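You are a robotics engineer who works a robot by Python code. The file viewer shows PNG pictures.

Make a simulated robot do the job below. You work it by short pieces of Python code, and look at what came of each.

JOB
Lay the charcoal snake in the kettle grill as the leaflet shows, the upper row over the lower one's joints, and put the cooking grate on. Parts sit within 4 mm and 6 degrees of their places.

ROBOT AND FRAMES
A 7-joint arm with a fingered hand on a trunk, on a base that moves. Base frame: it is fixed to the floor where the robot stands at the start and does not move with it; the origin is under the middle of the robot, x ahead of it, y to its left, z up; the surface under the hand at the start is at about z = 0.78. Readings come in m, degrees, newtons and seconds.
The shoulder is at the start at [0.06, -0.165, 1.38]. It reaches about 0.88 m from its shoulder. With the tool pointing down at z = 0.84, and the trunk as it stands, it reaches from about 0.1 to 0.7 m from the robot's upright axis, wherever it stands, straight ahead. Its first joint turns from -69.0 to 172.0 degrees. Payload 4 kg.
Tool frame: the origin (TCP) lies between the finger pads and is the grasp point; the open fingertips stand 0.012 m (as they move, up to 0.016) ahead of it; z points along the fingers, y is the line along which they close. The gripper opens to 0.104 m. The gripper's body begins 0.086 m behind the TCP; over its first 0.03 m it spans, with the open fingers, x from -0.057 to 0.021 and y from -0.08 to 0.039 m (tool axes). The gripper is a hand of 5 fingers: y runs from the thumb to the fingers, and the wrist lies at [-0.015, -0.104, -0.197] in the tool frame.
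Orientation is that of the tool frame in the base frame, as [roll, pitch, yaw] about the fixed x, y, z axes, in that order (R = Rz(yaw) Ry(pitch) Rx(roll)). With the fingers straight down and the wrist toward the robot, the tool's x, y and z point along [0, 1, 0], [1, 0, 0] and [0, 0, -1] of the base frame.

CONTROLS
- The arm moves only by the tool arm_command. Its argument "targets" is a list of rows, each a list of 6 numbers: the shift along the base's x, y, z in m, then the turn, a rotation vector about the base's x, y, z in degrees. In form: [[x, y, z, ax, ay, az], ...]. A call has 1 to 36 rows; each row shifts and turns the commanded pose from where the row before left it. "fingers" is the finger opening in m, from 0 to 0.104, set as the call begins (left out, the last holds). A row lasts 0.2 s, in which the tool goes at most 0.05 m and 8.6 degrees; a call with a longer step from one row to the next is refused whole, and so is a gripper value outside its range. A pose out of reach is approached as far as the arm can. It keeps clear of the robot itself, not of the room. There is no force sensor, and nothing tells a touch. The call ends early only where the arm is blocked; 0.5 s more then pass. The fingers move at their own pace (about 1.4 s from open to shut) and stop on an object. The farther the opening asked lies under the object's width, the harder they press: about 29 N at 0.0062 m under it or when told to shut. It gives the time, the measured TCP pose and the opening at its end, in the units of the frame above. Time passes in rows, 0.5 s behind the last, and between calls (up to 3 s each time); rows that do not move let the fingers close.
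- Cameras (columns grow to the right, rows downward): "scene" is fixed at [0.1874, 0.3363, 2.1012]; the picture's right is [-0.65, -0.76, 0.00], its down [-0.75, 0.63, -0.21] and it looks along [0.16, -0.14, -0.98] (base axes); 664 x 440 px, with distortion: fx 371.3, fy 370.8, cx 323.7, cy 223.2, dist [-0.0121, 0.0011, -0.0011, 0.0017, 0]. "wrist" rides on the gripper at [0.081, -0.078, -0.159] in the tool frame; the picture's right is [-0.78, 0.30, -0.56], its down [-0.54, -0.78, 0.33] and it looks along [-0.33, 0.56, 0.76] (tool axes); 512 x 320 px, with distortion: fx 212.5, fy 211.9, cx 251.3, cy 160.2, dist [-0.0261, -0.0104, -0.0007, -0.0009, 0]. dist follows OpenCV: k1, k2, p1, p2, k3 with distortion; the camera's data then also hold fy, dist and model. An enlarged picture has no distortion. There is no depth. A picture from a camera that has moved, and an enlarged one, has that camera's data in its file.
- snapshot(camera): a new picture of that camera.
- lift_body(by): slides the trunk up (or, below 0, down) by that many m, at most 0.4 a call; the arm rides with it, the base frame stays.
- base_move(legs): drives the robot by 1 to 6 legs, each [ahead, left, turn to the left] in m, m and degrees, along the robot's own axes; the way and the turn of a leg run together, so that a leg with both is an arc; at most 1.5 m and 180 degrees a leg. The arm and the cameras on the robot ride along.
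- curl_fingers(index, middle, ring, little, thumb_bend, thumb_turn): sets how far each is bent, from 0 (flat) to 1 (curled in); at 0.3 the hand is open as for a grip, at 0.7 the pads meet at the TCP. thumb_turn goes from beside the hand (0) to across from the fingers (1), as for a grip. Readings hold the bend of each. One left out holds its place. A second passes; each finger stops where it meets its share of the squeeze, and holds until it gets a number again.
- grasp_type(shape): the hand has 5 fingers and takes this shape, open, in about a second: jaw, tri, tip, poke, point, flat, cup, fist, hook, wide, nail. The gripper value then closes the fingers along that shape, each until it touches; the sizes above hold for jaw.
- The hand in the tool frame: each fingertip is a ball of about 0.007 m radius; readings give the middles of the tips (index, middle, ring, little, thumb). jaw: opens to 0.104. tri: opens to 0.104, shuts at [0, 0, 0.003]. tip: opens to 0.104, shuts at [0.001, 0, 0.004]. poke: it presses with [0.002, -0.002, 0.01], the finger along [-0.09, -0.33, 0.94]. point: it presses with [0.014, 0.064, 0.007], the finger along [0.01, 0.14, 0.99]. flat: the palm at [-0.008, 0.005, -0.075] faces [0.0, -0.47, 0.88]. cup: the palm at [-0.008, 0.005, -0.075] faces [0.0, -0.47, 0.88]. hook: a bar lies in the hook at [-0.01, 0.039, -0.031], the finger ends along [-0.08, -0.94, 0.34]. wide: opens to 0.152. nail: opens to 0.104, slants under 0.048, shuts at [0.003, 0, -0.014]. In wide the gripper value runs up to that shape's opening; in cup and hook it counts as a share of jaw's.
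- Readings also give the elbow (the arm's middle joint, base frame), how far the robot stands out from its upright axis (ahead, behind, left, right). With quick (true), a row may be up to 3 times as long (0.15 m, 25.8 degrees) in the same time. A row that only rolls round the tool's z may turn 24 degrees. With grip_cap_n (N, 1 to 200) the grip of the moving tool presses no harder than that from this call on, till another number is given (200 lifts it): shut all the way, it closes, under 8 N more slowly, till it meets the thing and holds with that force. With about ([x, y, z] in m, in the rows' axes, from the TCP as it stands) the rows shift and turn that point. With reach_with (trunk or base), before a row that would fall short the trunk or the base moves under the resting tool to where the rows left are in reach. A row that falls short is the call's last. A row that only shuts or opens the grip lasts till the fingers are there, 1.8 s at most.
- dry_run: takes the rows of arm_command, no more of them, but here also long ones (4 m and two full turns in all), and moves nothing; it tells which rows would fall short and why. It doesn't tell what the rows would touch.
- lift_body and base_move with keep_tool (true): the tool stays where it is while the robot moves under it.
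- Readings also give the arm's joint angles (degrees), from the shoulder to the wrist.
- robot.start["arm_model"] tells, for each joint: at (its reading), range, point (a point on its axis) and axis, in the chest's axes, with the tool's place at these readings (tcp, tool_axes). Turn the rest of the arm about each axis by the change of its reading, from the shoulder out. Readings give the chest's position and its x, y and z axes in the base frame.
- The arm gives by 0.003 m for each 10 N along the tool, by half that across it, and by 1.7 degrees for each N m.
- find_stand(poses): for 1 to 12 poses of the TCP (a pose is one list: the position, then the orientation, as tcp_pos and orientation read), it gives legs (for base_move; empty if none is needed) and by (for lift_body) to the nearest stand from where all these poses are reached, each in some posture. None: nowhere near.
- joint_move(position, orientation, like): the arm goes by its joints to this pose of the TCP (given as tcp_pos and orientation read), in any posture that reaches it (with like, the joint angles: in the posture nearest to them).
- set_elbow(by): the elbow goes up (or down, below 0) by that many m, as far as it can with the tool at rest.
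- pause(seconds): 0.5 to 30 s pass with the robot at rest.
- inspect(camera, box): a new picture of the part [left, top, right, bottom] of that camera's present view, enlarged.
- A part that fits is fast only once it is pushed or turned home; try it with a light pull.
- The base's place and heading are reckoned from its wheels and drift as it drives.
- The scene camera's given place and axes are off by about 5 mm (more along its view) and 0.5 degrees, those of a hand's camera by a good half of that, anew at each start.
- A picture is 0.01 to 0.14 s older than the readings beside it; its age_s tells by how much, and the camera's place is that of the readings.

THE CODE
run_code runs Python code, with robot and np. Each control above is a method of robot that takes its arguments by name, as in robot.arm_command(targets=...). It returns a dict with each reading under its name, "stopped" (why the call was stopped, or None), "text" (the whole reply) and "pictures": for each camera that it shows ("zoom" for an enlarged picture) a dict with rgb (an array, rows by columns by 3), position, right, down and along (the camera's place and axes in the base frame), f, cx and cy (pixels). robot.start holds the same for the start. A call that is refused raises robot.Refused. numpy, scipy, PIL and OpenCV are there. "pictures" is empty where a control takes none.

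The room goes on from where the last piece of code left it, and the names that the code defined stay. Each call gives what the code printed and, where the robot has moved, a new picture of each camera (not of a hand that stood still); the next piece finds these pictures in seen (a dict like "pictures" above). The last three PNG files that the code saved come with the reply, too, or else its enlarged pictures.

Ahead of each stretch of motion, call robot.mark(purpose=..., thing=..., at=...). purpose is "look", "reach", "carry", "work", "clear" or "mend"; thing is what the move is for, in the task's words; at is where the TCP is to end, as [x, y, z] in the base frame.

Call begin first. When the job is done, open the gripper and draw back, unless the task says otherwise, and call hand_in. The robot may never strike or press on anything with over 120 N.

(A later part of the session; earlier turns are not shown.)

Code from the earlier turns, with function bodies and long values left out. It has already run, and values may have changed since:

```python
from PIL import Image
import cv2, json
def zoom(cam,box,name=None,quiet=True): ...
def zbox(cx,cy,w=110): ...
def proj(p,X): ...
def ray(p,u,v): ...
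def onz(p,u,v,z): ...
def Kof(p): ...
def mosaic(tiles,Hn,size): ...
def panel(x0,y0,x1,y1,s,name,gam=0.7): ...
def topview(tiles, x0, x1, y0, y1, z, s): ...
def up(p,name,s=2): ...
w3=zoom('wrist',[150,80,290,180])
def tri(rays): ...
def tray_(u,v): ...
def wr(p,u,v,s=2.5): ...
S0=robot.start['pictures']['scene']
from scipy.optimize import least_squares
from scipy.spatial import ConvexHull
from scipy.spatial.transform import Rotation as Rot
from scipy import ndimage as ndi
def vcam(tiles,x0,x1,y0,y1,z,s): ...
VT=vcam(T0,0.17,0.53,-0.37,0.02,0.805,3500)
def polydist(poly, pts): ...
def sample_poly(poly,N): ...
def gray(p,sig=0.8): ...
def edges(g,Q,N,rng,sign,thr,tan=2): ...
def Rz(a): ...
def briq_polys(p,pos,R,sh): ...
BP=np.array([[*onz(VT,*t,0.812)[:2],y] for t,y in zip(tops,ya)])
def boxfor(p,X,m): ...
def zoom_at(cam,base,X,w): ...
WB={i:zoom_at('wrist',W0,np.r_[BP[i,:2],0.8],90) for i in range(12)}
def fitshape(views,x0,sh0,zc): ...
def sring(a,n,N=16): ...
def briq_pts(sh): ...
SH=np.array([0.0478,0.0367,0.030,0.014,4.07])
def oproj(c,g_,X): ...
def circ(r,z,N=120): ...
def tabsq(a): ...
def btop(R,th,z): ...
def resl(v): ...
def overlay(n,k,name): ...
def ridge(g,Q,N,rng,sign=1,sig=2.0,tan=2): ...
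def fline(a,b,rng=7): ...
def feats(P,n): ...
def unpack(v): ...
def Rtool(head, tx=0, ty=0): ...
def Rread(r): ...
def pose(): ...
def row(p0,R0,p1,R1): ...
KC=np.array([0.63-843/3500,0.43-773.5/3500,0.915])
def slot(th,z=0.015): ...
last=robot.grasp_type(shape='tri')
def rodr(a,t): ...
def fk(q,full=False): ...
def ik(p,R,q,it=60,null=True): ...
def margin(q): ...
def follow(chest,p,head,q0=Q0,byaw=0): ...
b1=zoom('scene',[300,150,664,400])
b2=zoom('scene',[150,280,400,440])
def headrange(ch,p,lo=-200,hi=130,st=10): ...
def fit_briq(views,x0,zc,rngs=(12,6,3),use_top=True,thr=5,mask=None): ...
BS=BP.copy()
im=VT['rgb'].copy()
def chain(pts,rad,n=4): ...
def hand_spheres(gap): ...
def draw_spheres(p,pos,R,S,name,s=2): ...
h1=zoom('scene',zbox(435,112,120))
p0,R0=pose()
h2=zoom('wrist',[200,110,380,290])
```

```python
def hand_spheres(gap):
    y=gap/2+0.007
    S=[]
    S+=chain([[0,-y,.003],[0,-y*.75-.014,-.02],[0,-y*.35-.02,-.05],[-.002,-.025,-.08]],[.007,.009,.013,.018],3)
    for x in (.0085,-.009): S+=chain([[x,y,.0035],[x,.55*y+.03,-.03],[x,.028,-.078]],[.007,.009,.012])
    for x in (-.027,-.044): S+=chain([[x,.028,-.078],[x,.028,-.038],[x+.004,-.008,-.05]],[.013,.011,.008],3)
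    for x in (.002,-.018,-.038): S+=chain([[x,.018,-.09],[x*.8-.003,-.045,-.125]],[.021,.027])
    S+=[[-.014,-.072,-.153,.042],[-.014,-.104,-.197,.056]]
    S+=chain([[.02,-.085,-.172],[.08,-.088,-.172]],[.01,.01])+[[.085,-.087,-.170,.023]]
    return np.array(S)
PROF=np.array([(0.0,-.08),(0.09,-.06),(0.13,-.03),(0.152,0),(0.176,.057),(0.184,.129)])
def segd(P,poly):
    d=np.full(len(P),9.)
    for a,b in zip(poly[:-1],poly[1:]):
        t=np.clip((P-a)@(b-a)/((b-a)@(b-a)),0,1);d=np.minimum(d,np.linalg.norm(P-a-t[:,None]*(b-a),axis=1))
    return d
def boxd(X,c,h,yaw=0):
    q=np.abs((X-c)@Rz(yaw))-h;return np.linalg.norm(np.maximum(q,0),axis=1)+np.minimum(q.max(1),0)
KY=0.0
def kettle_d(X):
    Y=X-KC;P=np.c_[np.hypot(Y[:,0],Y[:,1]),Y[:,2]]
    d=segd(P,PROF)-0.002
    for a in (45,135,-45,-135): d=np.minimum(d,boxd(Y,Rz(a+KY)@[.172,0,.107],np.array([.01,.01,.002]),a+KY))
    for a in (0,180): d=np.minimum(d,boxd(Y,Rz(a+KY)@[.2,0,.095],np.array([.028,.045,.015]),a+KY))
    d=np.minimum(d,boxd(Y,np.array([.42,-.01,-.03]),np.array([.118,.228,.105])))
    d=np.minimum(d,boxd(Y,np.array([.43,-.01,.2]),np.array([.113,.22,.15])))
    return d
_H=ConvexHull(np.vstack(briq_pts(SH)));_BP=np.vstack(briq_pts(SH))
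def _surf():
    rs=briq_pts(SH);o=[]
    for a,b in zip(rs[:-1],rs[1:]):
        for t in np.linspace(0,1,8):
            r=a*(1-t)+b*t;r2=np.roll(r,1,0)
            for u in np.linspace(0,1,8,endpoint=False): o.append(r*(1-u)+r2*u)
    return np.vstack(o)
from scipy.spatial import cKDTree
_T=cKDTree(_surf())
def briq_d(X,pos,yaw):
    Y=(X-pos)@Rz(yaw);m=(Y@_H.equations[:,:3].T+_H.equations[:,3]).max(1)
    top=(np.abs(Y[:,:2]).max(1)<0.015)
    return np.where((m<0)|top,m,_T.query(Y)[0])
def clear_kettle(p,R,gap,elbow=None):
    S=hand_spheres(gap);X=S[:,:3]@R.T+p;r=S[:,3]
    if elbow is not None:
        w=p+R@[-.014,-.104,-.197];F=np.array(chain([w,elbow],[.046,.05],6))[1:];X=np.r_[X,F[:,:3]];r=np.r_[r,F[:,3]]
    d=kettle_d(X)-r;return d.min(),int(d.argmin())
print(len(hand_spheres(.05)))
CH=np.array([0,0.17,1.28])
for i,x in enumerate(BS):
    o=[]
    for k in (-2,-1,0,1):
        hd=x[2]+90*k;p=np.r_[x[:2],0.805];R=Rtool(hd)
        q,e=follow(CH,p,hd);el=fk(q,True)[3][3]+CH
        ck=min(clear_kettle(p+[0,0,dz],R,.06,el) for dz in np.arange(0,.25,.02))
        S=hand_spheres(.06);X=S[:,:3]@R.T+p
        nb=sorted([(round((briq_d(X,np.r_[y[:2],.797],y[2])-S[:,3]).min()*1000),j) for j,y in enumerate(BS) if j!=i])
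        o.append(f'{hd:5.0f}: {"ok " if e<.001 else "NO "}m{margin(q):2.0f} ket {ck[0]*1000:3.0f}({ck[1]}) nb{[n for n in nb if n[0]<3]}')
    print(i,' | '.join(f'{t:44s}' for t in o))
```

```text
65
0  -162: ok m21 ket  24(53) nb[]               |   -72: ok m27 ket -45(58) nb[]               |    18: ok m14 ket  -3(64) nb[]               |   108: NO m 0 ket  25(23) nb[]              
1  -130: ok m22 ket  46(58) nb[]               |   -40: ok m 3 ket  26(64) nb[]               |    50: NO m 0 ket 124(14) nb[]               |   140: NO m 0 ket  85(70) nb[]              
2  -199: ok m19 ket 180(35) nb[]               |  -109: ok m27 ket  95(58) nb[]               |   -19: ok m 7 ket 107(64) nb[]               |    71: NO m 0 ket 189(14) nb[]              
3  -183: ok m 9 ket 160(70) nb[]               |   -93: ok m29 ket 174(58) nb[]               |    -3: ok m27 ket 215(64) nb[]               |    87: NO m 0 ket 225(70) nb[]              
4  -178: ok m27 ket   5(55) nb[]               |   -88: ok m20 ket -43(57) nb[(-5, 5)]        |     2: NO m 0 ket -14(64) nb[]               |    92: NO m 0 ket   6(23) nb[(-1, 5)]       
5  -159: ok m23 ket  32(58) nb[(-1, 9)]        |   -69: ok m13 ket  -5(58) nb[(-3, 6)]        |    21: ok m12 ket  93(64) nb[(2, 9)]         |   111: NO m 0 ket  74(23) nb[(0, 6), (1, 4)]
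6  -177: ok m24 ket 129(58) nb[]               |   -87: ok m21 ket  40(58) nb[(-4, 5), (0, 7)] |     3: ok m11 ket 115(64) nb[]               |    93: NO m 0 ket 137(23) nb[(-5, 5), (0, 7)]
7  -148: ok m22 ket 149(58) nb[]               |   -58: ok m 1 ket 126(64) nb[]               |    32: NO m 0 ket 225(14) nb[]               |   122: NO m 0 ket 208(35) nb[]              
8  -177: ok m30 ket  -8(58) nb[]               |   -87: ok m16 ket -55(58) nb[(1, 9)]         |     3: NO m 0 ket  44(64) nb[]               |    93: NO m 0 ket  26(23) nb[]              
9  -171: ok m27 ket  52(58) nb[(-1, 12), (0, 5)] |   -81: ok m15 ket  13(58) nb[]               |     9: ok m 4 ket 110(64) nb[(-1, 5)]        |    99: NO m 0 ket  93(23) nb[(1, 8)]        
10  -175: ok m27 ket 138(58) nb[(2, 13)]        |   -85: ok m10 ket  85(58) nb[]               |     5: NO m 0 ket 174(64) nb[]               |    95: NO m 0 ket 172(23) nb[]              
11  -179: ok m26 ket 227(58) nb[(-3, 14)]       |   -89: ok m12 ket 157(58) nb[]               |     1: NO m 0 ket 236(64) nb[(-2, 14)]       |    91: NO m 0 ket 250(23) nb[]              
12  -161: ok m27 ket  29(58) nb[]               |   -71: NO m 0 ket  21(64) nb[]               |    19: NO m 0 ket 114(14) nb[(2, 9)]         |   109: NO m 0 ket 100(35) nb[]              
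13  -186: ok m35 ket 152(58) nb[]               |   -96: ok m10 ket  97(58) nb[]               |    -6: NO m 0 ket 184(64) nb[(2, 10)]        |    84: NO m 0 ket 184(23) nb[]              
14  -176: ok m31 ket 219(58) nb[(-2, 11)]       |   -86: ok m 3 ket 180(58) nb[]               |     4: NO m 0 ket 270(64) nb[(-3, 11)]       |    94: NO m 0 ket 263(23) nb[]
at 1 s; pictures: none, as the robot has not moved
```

```python
PLAN=[(115,0,3,0),(85,0,2,0),(55,0,6,0),(25,0,1,-1),(-5,0,11,-1),(-35,0,7,-2),(-65,0,12,-2),(-95,0,0,-2),
      (100,1,5,0),(70,1,9,-1),(40,1,14,-1),(10,1,10,-1),(-20,1,13,-1),(-50,1,4,-2),(-80,1,8,-2)]
def dry(wps,shift=np.zeros(3)):
    p,R=pose();rows=[]
    for p1,R1 in wps:
        p1=np.array(p1)+shift;rows.append(row(p,R,p1,R1));p,R=p1,R1
    t=robot.dry_run(targets=rows)['text']
    return 'ok' if t.startswith('every row') else t[:130]
for ch in ([0,0.17,1.28],[0,0.14,1.3],[0,0.2,1.3],[-0.05,0.17,1.28]):
    print('==',ch);sh=np.array([0,0,1.38])-ch
    print('pan',dry([([.6,-.16,.98],Rtool(0)),([.655,-.16,.81],Rtool(0)),([.6,-.1,1.11],Rtool(-10)),([.31,.21,1.11],Rtool(-20)),([.31,.21,.945],Rtool(-20))],sh))
    for th,lv,b,k in PLAN:
        hp=BS[b,2]+90*k;hs=th-90;pb=np.r_[BS[b,:2],.805];ps=slot(th,.022+.03*lv)
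        mid=np.array([.42,-.05,1.09])
        w=[(mid,Rtool(hp/2)),([*pb[:2],1.0],Rtool(hp)),(pb,Rtool(hp)),([*pb[:2],1.08],Rtool(hp)),([*ps[:2],1.09],Rtool(hs)),(ps,Rtool(hs))]
        r=dry(w,sh)
        if r!='ok': print(th,b,r)
```

```text
== [0, 0.17, 1.28]
pan ok
115 3 would fall short: row 5 (row 5: joint 4 at its end (1 is at the shoulder); short by 0.306 m and 14.0 degrees; another posture of t
55 6 would fall short: row 5, 6 (row 5: joint 4 at its end (1 is at the shoulder); short by 0.413 m and 33.0 degrees; another posture o
-5 11 would fall short: row 5, 6 (row 5: joint 6 at its end (1 is at the shoulder); short by 0.457 m and 5.0 degrees; another posture of
100 5 would fall short: row 5, 6 (row 5: joint 4 at its end (1 is at the shoulder); short by 0.394 m and 10.0 degrees; another posture o
70 9 would fall short: row 2, 3, 4, 5 (row 2: joint 4, 6 at its end (1 is at the shoulder); short by 0.1 m and 24.0 degrees; another po
40 14 would fall short: row 2, 3, 4, 5, 6 (row 2: joint 4 at its end (1 is at the shoulder); short by 0.246 m and 34.0 degrees; another 
10 10 would fall short: row 2, 4, 5 (row 2: joint 4, 6 at its end (1 is at the shoulder); short by 0.132 m and 25.0 degrees; another pos
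-20 13 would fall short: row 2, 3, 4, 5 (row 2: joint 4, 6 at its end (1 is at the shoulder); short by 0.199 m and 36.0 degrees; another 
== [0, 0.14, 1.3]
pan ok
115 3 would fall short: row 5 (row 5: joint 4 at its end (1 is at the shoulder); short by 0.315 m and 14.0 degrees; another posture of t
55 6 would fall short: row 5, 6 (row 5: joint 4 at its end (1 is at the shoulder); short by 0.448 m and 36.0 degrees; another posture o
-5 11 would fall short: row 5, 6 (row 5: joint 4, 6 at its end (1 is at the shoulder); short by 0.475 m and 6.0 degrees; another posture
100 5 would fall short: row 5, 6 (row 5: joint 4 at its end (1 is at the shoulder); short by 0.419 m and 11.0 degrees; another posture o
70 9 would fall short: row 2, 4, 5 (row 2: joint 4, 6 at its end (1 is at the shoulder); short by 0.085 m and 20.0 degrees; another pos
40 14 would fall short: row 2, 3, 4, 5, 6 (row 2: joint 4 at its end (1 is at the shoulder); short by 0.246 m and 34.0 degrees; another 
10 10 would fall short: row 2, 4, 5 (row 2: joint 4, 6 at its end (1 is at the shoulder); short by 0.131 m and 25.0 degrees; another pos
-20 13 would fall short: row 2, 3, 4, 5 (row 2: joint 4, 6 at its end (1 is at the shoulder); short by 0.194 m and 35.0 degrees; another 
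== [0, 0.2, 1.3]
pan ok
115 3 would fall short: row 5, 6 (row 5: joint 4 at its end (1 is at the shoulder); short by 0.292 m and 13.0 degrees; another posture o
55 6 would fall short: row 5, 6 (row 5: joint 4 at its end (1 is at the shoulder); short by 0.372 m and 30.0 degrees; another posture o
100 5 would fall short: row 5, 6 (row 5: joint 4 at its end (1 is at the shoulder); short by 0.366 m and 10.0 degrees; another posture o
70 9 would fall short: row 2, 4, 5 (row 2: joint 4, 6 at its end (1 is at the shoulder); short by 0.079 m and 19.0 degrees; another pos
40 14 would fall short: row 2, 5, 6 (row 2: joint 4 at its end (1 is at the shoulder); short by 0.221 m and 31.0 degrees; another postur
10 10 would fall short: row 4, 5 (row 4: joint 4 at its end (1 is at the shoulder); short by 0.053 m and 0.0 degrees; another posture of
-20 13 would fall short: row 2, 3, 4, 5 (row 2: joint 4, 6 at its end (1 is at the shoulder); short by 0.189 m and 34.0 degrees; another 
== [-0.05, 0.17, 1.28]
pan ok
40 14 would fall short: row 5 (row 5: joint 4 at its end (1 is at the shoulder); short by 0.589 m and 34.0 degrees; another posture of t
-20 13 would fall short: row 2, 4, 5 (row 2: joint 4, 6 at its end (1 is at the shoulder); short by 0.079 m and 14.0 degrees; another pos
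at 1 s; pictures: scene, wrist
```

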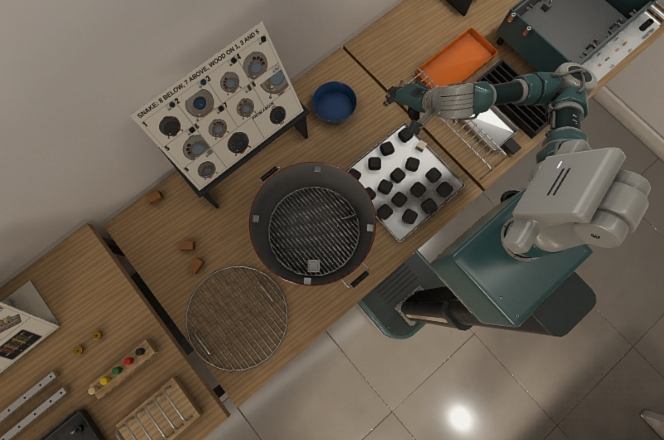

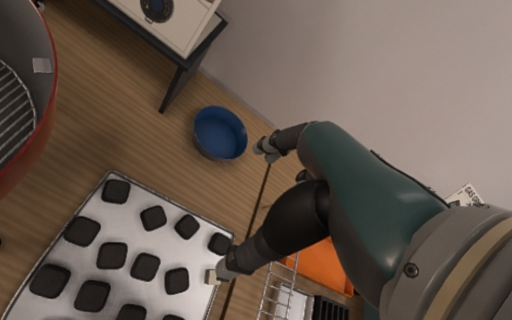

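```python
for ch in ([-0.05,0.17,1.33],[-0.07,0.17,1.30],[-0.07,0.2,1.28],[-0.09,0.18,1.28],[-0.09,0.18,1.24],[-0.06,0.2,1.32]):
    print('==',ch);sh=np.array([0,0,1.38])-ch
    print('pan',dry([([.6,-.16,.98],Rtool(0)),([.655,-.16,.81],Rtool(0)),([.6,-.1,1.11],Rtool(-10)),([.31,.21,1.11],Rtool(-20)),([.31,.21,.945],Rtool(-20))],sh))
    for th,lv,b,k in PLAN:
        hp=BS[b,2]+90*k;hs=th-90;pb=np.r_[BS[b,:2],.805];ps=slot(th,.022+.03*lv)
        mid=np.array([.44,-.05,1.09])
        w=[(mid,Rtool(hp/2)),([pb[0],pb[1],.88],Rtool(hp)),(pb,Rtool(hp)),([pb[0],pb[1],.86],Rtool(hp)),([max(pb[0],.38),min(pb[1],-.06),1.08],Rtool(hp*.7+hs*.3)),([*ps[:2],1.09],Rtool(hs)),(ps,Rtool(hs))]
        r=dry(w,sh)
        if r!='ok': print(th,b,r)
```

```text
== [-0.05, 0.17, 1.33]
pan would fall short: row 2 (row 2: joint 7 at its end (1 is at the shoulder); short by 0.018 m and 0.0 degrees; another posture of th
115 3 would fall short: row 5 (row 5: joint 3, 7 at its end (1 is at the shoulder); short by 0.064 m and 3.0 degrees; another posture of
== [-0.07, 0.17, 1.3]
pan would fall short: row 2 (row 2: joint 7 at its end (1 is at the shoulder); short by 0.028 m and 0.0 degrees; another posture of th
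115 3 would fall short: row 5 (row 5: joint 7 at its end (1 is at the shoulder); short by 0.055 m and 4.0 degrees; another posture of th
== [-0.07, 0.2, 1.28]
pan would fall short: row 2 (row 2: joint 7 at its end (1 is at the shoulder); short by 0.045 m and 0.0 degrees; another posture of th
115 3 would fall short: row 3, 5, 6 (row 3: joint 7 at its end (1 is at the shoulder); short by 0.044 m and 1.0 degrees; another posture
== [-0.09, 0.18, 1.28]
pan would fall short: row 2 (row 2: joint 7 at its end (1 is at the shoulder); short by 0.053 m and 0.0 degrees; another posture of th
115 3 would fall short: row 5, 6 (row 5: joint 7 at its end (1 is at the shoulder); short by 0.12 m and 5.0 degrees; another posture of 
== [-0.09, 0.18, 1.24]
pan would fall short: row 2 (row 2: joint 7 at its end (1 is at the shoulder); short by 0.032 m and 0.0 degrees; another posture of th
115 3 would fall short: row 5, 6 (row 5: joint 7 at its end (1 is at the shoulder); short by 0.121 m and 5.0 degrees; another posture of
== [-0.06, 0.2, 1.32]
pan would fall short: row 2 (row 2: joint 7 at its end (1 is at the shoulder); short by 0.054 m and 0.0 degrees; another posture of th
115 3 would fall short: row 3, 4, 5, 6 (row 3: joint 7 at its end (1 is at the shoulder); short by 0.063 m and 0.0 degrees; another post
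at 1 s; pictures: scene, wrist
```

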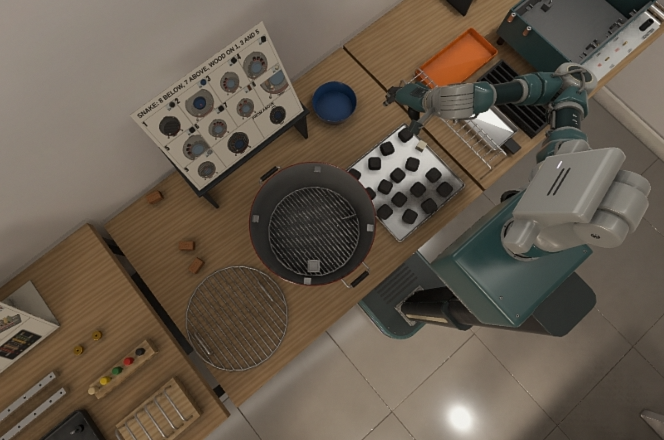

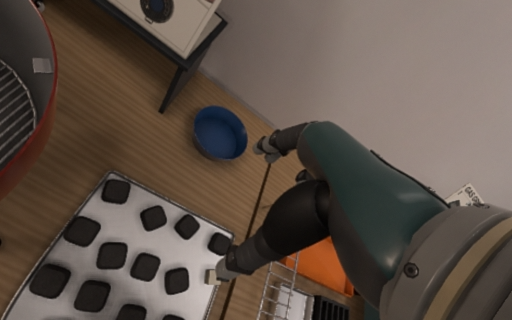

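```python
def blue(p):
    if '_b' not in p:
        a=p['rgb'].astype(float);p['_b']=ndi.gaussian_filter((a[...,0]-a[...,2])/(a.sum(2)+30)*200,0.8)
    return p['_b']
def rim_edges(p,c,r,rng,thr=2):
    Q,N=sample_poly(proj(p,circ(r,0)+c),150);e,ok,v=edges(blue(p),Q,N,rng,1,thr);return e[ok]
def fit_rim(views,c,r,free=(0,1,2,3),rngs=(25,10,4)):
    x=np.r_[c,r];free=list(free)
    for rng in rngs:
        E=[rim_edges(p,x[:3],x[3],rng) for p in views]
        def res(v):
            y=x.copy();y[free]=v
            return np.concatenate([polydist(proj(p,circ(y[3],0)+y[:3]),e) for p,e in zip(views,E)])
        s=least_squares(res,x[free],loss='cauchy',f_scale=rng/6,x_scale=1e-3);x[free]=s.x
    return x,np.median(np.abs(s.fun)),len(s.fun)
ps_=zoom_at('scene',S0,[.73,-.18,.82],80)
print('scene',fit_rim([ps_],[.731,-.176,.832],.082,(0,1,3)))
print('wrist',fit_rim([w3],[.731,-.172,.832],.082,(0,1,3)))
print('both',fit_rim([ps_,w3],[.731,-.174,.832],.082))
up(ps_,'pan.png')
PLAN=[(115,0,2,0),(85,0,6,0),(55,0,1,-1),(25,0,3,-1),(-5,0,11,-1),(-35,0,7,-2),(-65,0,12,-2),(-95,0,0,-2),
      (100,1,5,0),(70,1,9,-1),(40,1,14,-1),(10,1,10,-1),(-20,1,13,-1),(-50,1,4,-2),(-80,1,8,-2)]
for ch in ([-0.05,0.17,1.30],[-0.05,0.17,1.28],[-0.04,0.17,1.31]):
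    print('==',ch);sh=np.array([0,0,1.38])-ch
    for h in (-15,-30):
        g_=np.array([.73,-.174,.812])-Rz(h)@[.078,0,0]
        print('pan',h,dry([(g_+[-.03,0,.15],Rtool(h)),(g_,Rtool(h)),(g_+[-.02,0,.1],Rtool(h)),([.5,-.08,1.11],Rtool(-30)),([.32,.25,1.11],Rtool(-30)),([.32,.25,.945],Rtool(-30))],sh))
    for th,lv,b,k in PLAN:
        hp=BS[b,2]+90*k;hs=th-90;pb=np.r_[BS[b,:2],.805];ps=slot(th,.022+.03*lv)
        mid=np.array([.44,-.05,1.09])
        w=[(mid,Rtool(hp/2)),([pb[0],pb[1],.88],Rtool(hp)),(pb,Rtool(hp)),([pb[0],pb[1],.86],Rtool(hp)),([max(pb[0],.38),-.06,1.08],Rtool(hp*.7+hs*.3)),([*ps[:2],1.09],Rtool(hs)),(ps,Rtool(hs))]
        r=dry(w,sh)
        if r!='ok': print(th,b,r)
```

```text
scene (array([ 0.7341, -0.1775,  0.832 ,  0.0838]), np.float64(0.195431536286236), 150)
wrist (array([ 0.7282, -0.1718,  0.832 ,  0.0819]), np.float64(0.16146810960479652), 150)
both (array([ 0.7388, -0.1819,  0.8212,  0.0845]), np.float64(0.29801843583841503), 258)
== [-0.05, 0.17, 1.3]
pan -15 ok
pan -30 ok
== [-0.05, 0.17, 1.28]
pan -15 ok
pan -30 ok
== [-0.04, 0.17, 1.31]
pan -15 ok
pan -30 ok
at 1 s; pictures: scene, wrist, pan.png
```

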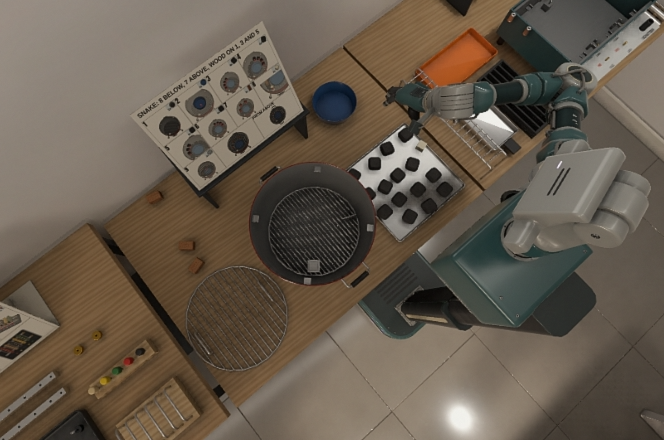

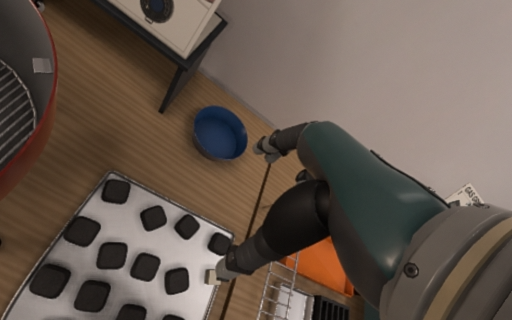

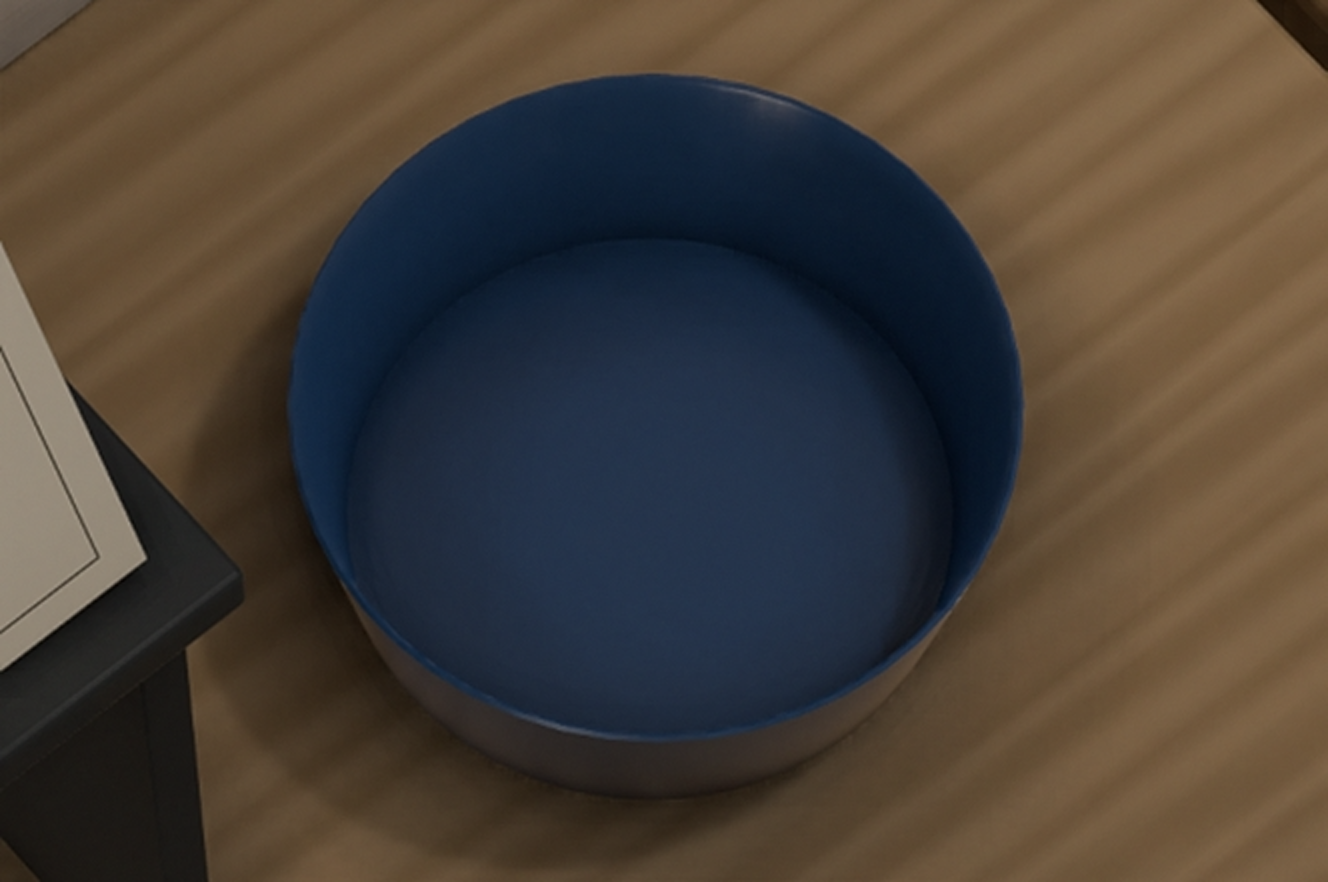

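```python
def hpose(R,hint=0):
    y=R[:,1];h=np.degrees(np.arctan2(y[1],y[0]));h+=360*round((hint-h)/360)
    s=least_squares(lambda v:Rot.from_matrix(Rtool(*v)@R.T).as_rotvec(),[h,0,0]);return s.x
HEAD=0.
def cur():
    global HEAD
    p,R=pose();h=hpose(R,HEAD);HEAD=h[0];return np.r_[p,h]
def W(p,h,tx=0,ty=0): return np.r_[p,h,tx,ty].astype(float)
def dense(wps,blend=0.08):
    P=[np.array(w,float) for w in wps];out=[P[0]];a=P[0]
    for i in range(1,len(P)):
        if i<len(P)-1:
            l0=np.linalg.norm((P[i]-P[i-1])[:3])+1e-9;l1=np.linalg.norm((P[i+1]-P[i])[:3])+1e-9
            s=P[i]+(P[i-1]-P[i])*min(.5 if i>1 else .7,blend/l0);e=P[i]+(P[i+1]-P[i])*min(.5 if i<len(P)-2 else .7,blend/l1)
        else: s=e=P[i]
        for t in np.linspace(0,1,60)[1:]: out.append(a+(s-a)*t)
        if i<len(P)-1:
            for t in np.linspace(0,1,60)[1:]: out.append((1-t)**2*s+2*t*(1-t)*P[i]+t*t*e)
        a=e
    return np.array(out)
def timed(D,v=0.046,w=8.0,acc=0.55,vend=0.25,v0=0.3):
    d=np.diff(D,axis=0);c=np.maximum(np.linalg.norm(d[:,:3],axis=1)/v,np.linalg.norm(d[:,3:],axis=1)/w)+1e-9
    s=np.r_[0,np.cumsum(c)];sm=(s[1:]+s[:-1])/2
    vel=np.minimum(1,np.minimum(np.sqrt(v0**2+2*acc*sm),np.sqrt(vend**2+1.2*acc*(s[-1]-sm))))
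    t=np.r_[0,np.cumsum(c/vel)];n=max(1,int(np.ceil(t[-1])))
    tt=np.linspace(0,t[-1],n+1)
    return np.array([np.interp(tt,t,D[:,k]) for k in range(6)]).T
def torows(P): return [[float(x) for x in row(a[:3],Rtool(*a[3:]),b[:3],Rtool(*b[3:]))] for a,b in zip(P[:-1],P[1:])]
def plan(wps,blend=0.08,**k): return timed(dense([cur()]+list(wps),blend),**k)
def check(P,gap=0.06,extra=None,q0=None):
    D=np.vstack([P[:-1]+(P[1:]-P[:-1])*t for t in (0,.5)]+[P[-1:]]);best=(9,)
    ch=np.array(last['chest position']);q=np.array(last['joint angles'])
    for i,x in enumerate(P):
        R=Rtool(*x[3:]);q,e=ik(x[:3]-ch,R,q,12);el=fk(q,True)[3][3]+ch
        for y in ([x] if i==0 else [x,(x+P[i-1])/2]):
            R=Rtool(*y[3:]);c=clear_kettle(y[:3],R,gap,el)
            if extra is not None:
                d=(kettle_d(extra[:,:3]@R.T+y[:3])-extra[:,3]).min()
                if d<c[0]: c=(d,'load')
            if c[0]<best[0]: best=(round(c[0],4),c[1],i)
    return best
def dryP(P):
    t=robot.dry_run(targets=torows(P)[:36])['text'];return 'ok' if t.startswith('every row') else t[:400]
def show(r):
    print('t',r['clock'],'pose',cur(),'gap',r['finger_gap'],'q',r['joint angles'],'stopped',r['stopped'])
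def go(P,pad=0,**k):
    global last,HEAD
    rows=torows(P)+[[0.]*6]*pad
    for i in range(0,len(rows),36):
        last=robot.arm_command(targets=rows[i:i+36],**k)
        if last['stopped']: break
    HEAD=P[-1][3];show(last);print('   err',np.round((cur()-P[-1])*[1e3,1e3,1e3,1,1,1],1),len(rows),'rows');return last
def grip(g,n=1,**k):
    global last
    last=robot.arm_command(targets=[[0.]*6]*n,fingers=g,**k);show(last);print('   tips',last['fingertips'],'bend',last['bend']);return last
robot.mark(purpose='reach',thing='water pan',at=[0.656,-0.146,0.812])
last=robot.base_move(legs=[[-0.05,0.171,0]],keep_tool=True);print(last['text'])
last=robot.lift_body(by=-0.08);print(last['text'])
```

```text
clock: 4.9
tcp_pos: [0.444, -0.158, 1.1373]
orientation: [-179.9, -0.1, 90.0]
finger_gap: 0.1018
shape: tri
bend: [0.31, 0.3, 0.95, 0.96, 0.3, 0.97]
fingertips: [[0.0084, 0.0581, 0.003], [-0.0089, 0.0588, 0.0039], [-0.025, -0.0076, -0.0549], [-0.0361, -0.0082, -0.0614], [0.0001, -0.06, 0.0025]]
joint angles: [40.9, 82.6, -45.4, 118.0, -119.6, 58.7, -140.3]
elbow: [0.061, -0.3255, 1.3456]
trunk travel left (down, up): [-0.875, 0.035]
robot x, y, heading: [-0.0505, 0.1771, 0.1]
stands out: [0.569, 0.24, 0.24, 0.575]
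chest position: [-0.0482, 0.1693, 1.3808]
chest axes: [[1.0, -0.0006, -0.0015], [0.0006, 1.0, 0.0034], [0.0015, -0.0034, 1.0]]
clock: 6.5
tcp_pos: [0.4431, -0.1574, 1.058]
orientation: [-179.9, -0.1, 90.0]
finger_gap: 0.1018
shape: tri
bend: [0.31, 0.3, 0.95, 0.96, 0.3, 0.97]
fingertips: [[0.0084, 0.0581, 0.003], [-0.0089, 0.0588, 0.0039], [-0.025, -0.0076, -0.0549], [-0.0361, -0.0082, -0.0614], [0.0001, -0.06, 0.0025]]
joint angles: [41.2, 82.6, -46.0, 118.0, -119.9, 58.5, -140.1]
elbow: [0.0608, -0.3281, 1.2696]
trunk travel left (down, up): [-0.795, 0.115]
robot x, y, heading: [-0.0505, 0.1768, 0.1]
stands out: [0.569, 0.24, 0.24, 0.575]
chest position: [-0.0474, 0.1683, 1.302]
chest axes: [[1.0, -0.0007, -0.0014], [0.0007, 1.0, 0.0036], [0.0014, -0.0036, 1.0]]
at 6 s; pictures: scene, wrist
```

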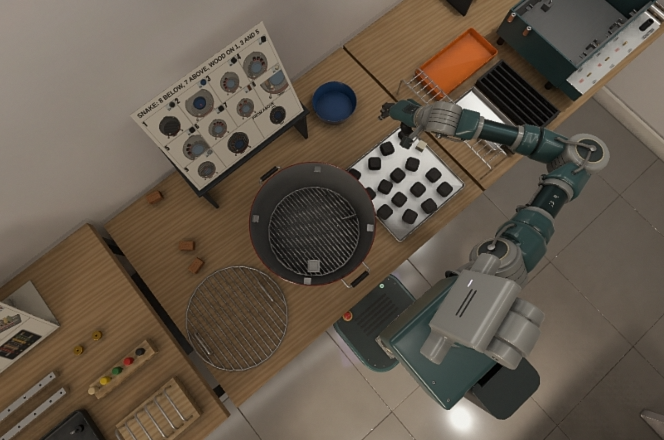

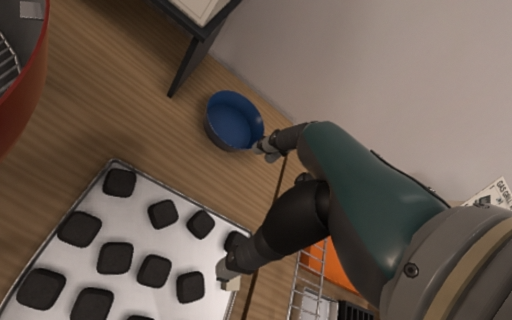

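```python
SHOTS={}
def undist_full(cam='wrist'):
    return zoom(cam,[0,0,512,320])
def shoot(name,targets=(),full=True):
    """targets: list of (key, X, width)"""
    d=dict(pose=pose(),r=last,z={})
    base=robot.snapshot(camera='wrist')['pictures']['wrist'];d['base']=base
    for k,X,w in targets:
        if (np.array(X)-base['position'])@base['along']<0.03: continue
        u,v=dproj(base,X)[0]
        if -w*.2<u<512+w*.2 and -w*.1<v<320+w*.1: d['z'][k]=zoom_uv('wrist',u,v,w)
    SHOTS[name]=d;return d
def dproj(p,X):
    X=np.atleast_2d(X)-p['position'];z=X@p['along'];x=X@p['right']/z;y=X@p['down']/z;r2=np.minimum(x*x+y*y,3)
    k=p['dist'];f=1+k[0]*r2+k[1]*r2*r2
    return np.c_[p['cx']+p['f']*x*f,p['cy']+p['fy']*y*f]
def zoom_uv(cam,u,v,w):
    Wd,Hd=(664,440) if cam=='scene' else (512,320)
    h=w*Hd/Wd;u=np.clip(u,w/2,Wd-w/2);v=np.clip(v,h/2,Hd-h/2)
    return zoom(cam,[int(round(u-w/2)),int(round(v-h/2)),int(round(u+w/2)),int(round(v+h/2))])
ONTRAY=list(range(15))
def tray_targets(w=100): return [(('b',i),np.r_[BS[i,:2],.8],w) for i in ONTRAY]
PANC=np.array([.729,-.173,.832])
d=shoot('s1',tray_targets()+[('pan',PANC,130),('tab-45',KC+Rz(-45)@[.17,0,.108],90)]);print(list(d['z']))
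print(fit_rim([d['z']['pan']],PANC,.082,(0,1,3)))
for i in (0,1,2,4,5,6): print(i,fit_briq([d['z']['b',i]],BS[i]+[0,.004,0],.797,(25,12,6,3))[0]-BS[i])
hp=-20
gp=np.r_[PANC[:2],.812]-Rz(hp)@[.078,0,0]
P=plan([W(gp+[-.01,0,.14],hp),W(gp+[0,0,.06],hp)]);print(len(P),check(P),dryP(P))
```

```text
[('b', 0), ('b', 1), ('b', 2), ('b', 3), ('b', 4), ('b', 5), ('b', 6), ('b', 7), ('b', 8), ('b', 9), 'pan', 'tab-45']
(array([ 0.726 , -0.1716,  0.832 ,  0.0815]), np.float64(0.22264085377444331), 140)
0 [-0.0002  0.0037 -0.1329]
1 [-0.0012  0.0041 -0.7078]
2 [-0.0009  0.0052  0.4949]
4 [-0.      0.0039 -0.053 ]
5 [-0.0003  0.0038  0.0161]
6 [0.     0.0044 1.0681]
9 (np.float64(0.0796), 64, 8) ok
at 6 s; pictures: scene, wrist, 328_zoom.png, 329_zoom.png, 330_zoom.png
```

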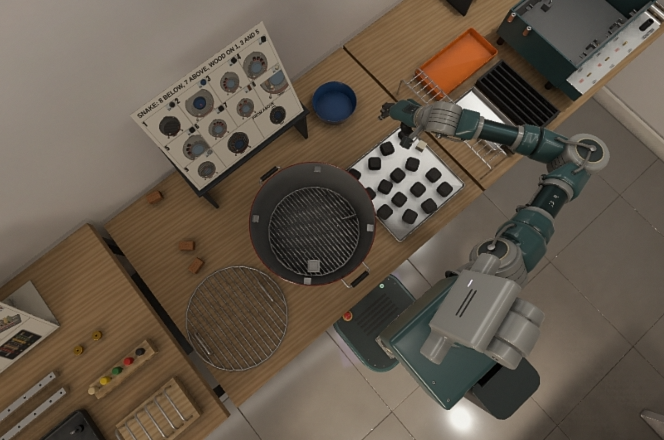

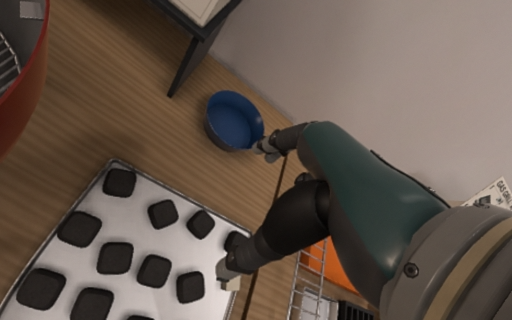

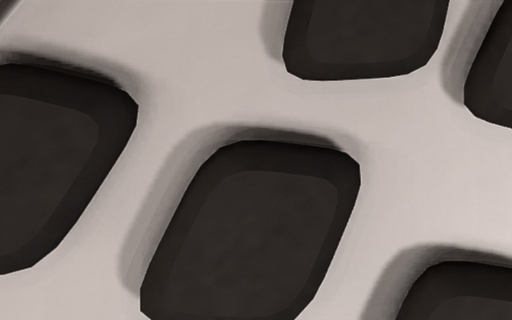

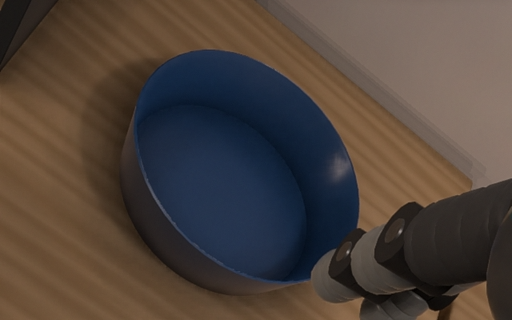

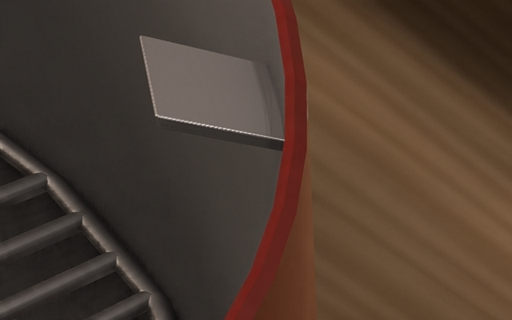

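```python
PANC=np.array([.728,-.172,.832])
gp=np.r_[PANC[:2],.812]-Rz(hp)@[.078,0,0]
P=plan([W(gp+[-.015,0,.15],hp),W(gp+[0,0,.055],hp)])
go(P,fingers=0.048);print(last['fingertips'],last['bend'])
d=shoot('s2',tray_targets(110)+[('pan',PANC,300),('hand',pose()[0]+[0,0,.02],200)]);print(list(d['z']))
print(fit_rim([d['z']['pan']],PANC,.082,(0,1,3)))
print(fit_rim([d['z']['pan'],SHOTS['s1']['z']['pan']],PANC,.082))
p0,R0=pose()
draw_spheres(d['z']['hand'],p0,R0,hand_spheres(.048)[:28],'h2.png',2.5)
h1=zoom_at('scene',S0,p0+[0,0,.06],90);draw_spheres(h1,p0+[.004,-.004,0],R0,hand_spheres(.048)[:19],'h1.png')
```

```text
t 8.8 pose [  0.6546  -0.1468   0.8651 -20.3      0.1     -0.    ] gap 0.0483 q [50.4, 35.1, -53.6, 55.8, -147.0, 51.3, -136.2] stopped None
   err [-0.1 -1.5 -1.9 -0.3  0.1 -0. ] 8 rows
[[0.0086, 0.0306, 0.0043], [-0.0088, 0.0306, 0.0026], [-0.025, -0.0076, -0.0549], [-0.0372, -0.0078, -0.0606], [-0.0005, -0.0321, 0.0028]] [0.52, 0.52, 0.95, 0.96, 0.51, 1.0]
['pan', 'hand']
(array([ 0.7489, -0.1738,  0.832 ,  0.0846]), np.float64(1.01437489067267), 24)
(array([ 0.7444, -0.1764,  0.8124,  0.0856]), np.float64(0.24604865019598776), 161)
at 9 s; pictures: scene, wrist, h2.png, h1.png
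```

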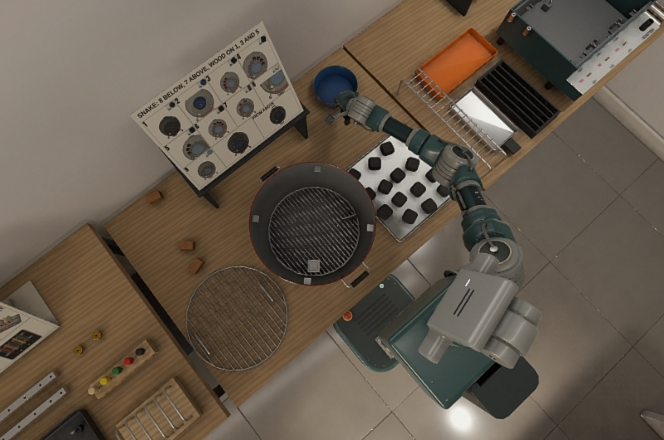

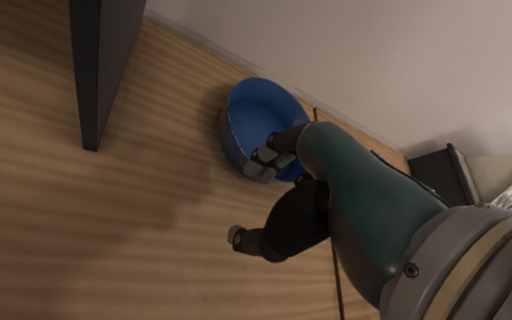

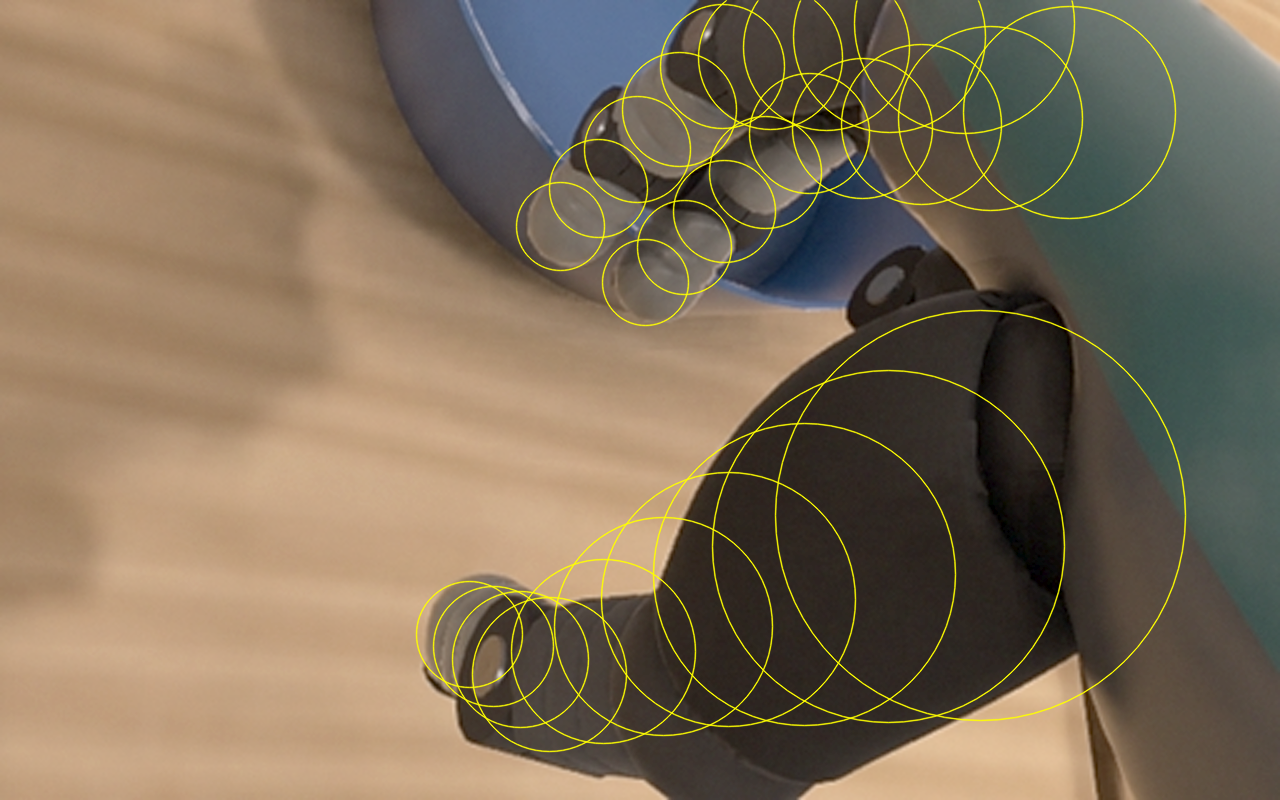

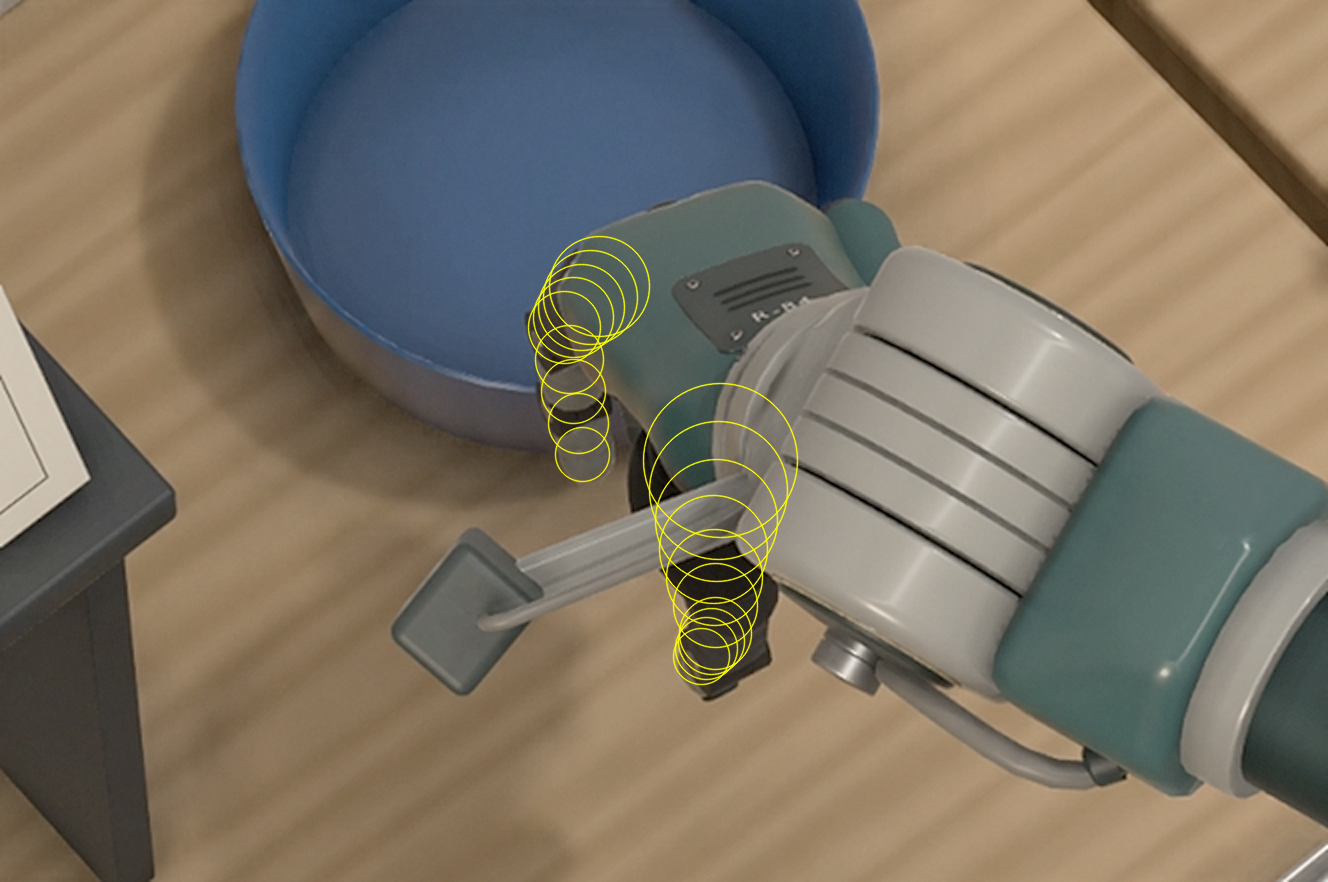

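```python
def ov(p,curves,name,s=2.5,gam=0.7,top=200.,pts=None):
    im=cv2.resize(p['rgb'],None,fx=s,fy=s,interpolation=cv2.INTER_CUBIC);im=(255*np.clip(im/top,0,1)**gam).astype(np.uint8)
    for c in curves:
        uv=proj(p,c) if c.shape[1]==3 else c[ConvexHull(c).vertices]
        cv2.polylines(im,[np.round(np.clip((uv+.5)*s-.5,-5e3,5e3)*8).astype(np.int32)],True,(255,255,0),1,cv2.LINE_AA,3)
    if pts is not None:
        for u,v in (pts+.5)*s-.5: cv2.circle(im,(int(u),int(v)),2,(255,0,0),-1)
    Image.fromarray(im).save(name);return im
pz=zoom_uv('wrist',265,135,180);SHOTS['s2']['z']['pan']=pz
ov(pz,[circ(.082,0)+PANC,circ(.072,-.05)+PANC],'o.png')
def toolplane(p,u,v,x,pr=None,s=2.5):
    p0,R0=pr or pose();o=R0.T@(p['position']-p0);dd=R0.T@ray(p,(u+.5)/s-.5,(v+.5)/s-.5);return o+dd*(x-o[0])/dd[0]
hz=d['z']['hand']
for n,u,v,x in [('thumb pin',492,662,.009),('index dip',600,122,.016),('index pip',700,38,.017),('thumb back corner',468,738,.009),('thumb back',600,775,0.005)]: print(n,toolplane(hz,u,v,x))
tz=zoom_uv('wrist',250,240,70);Image.fromarray(cv2.resize((255*np.clip(tz['rgb']/120.,0,1)**0.6).astype(np.uint8),None,fx=2.5,fy=2.5,interpolation=cv2.INTER_CUBIC)).save('thumb.png')
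ts=zoom_at('scene',S0,p0+R0@[0,-.035,-.01]+[.004,-.004,0],30);Image.fromarray(cv2.resize((255*np.clip(ts['rgb']/120.,0,1)**0.6).astype(np.uint8),None,fx=1.5,fy=1.5,interpolation=cv2.INTER_CUBIC)).save('thumb2.png')
```

```text
thumb pin [ 0.009  -0.0397 -0.0226]
index dip [ 0.016   0.039  -0.0135]
index pip [ 0.017   0.0421 -0.037 ]
thumb back corner [ 0.009  -0.0481 -0.023 ]
thumb back [ 0.005  -0.0502 -0.0436]
at 9 s; pictures: o.png, thumb.png, thumb2.png
```

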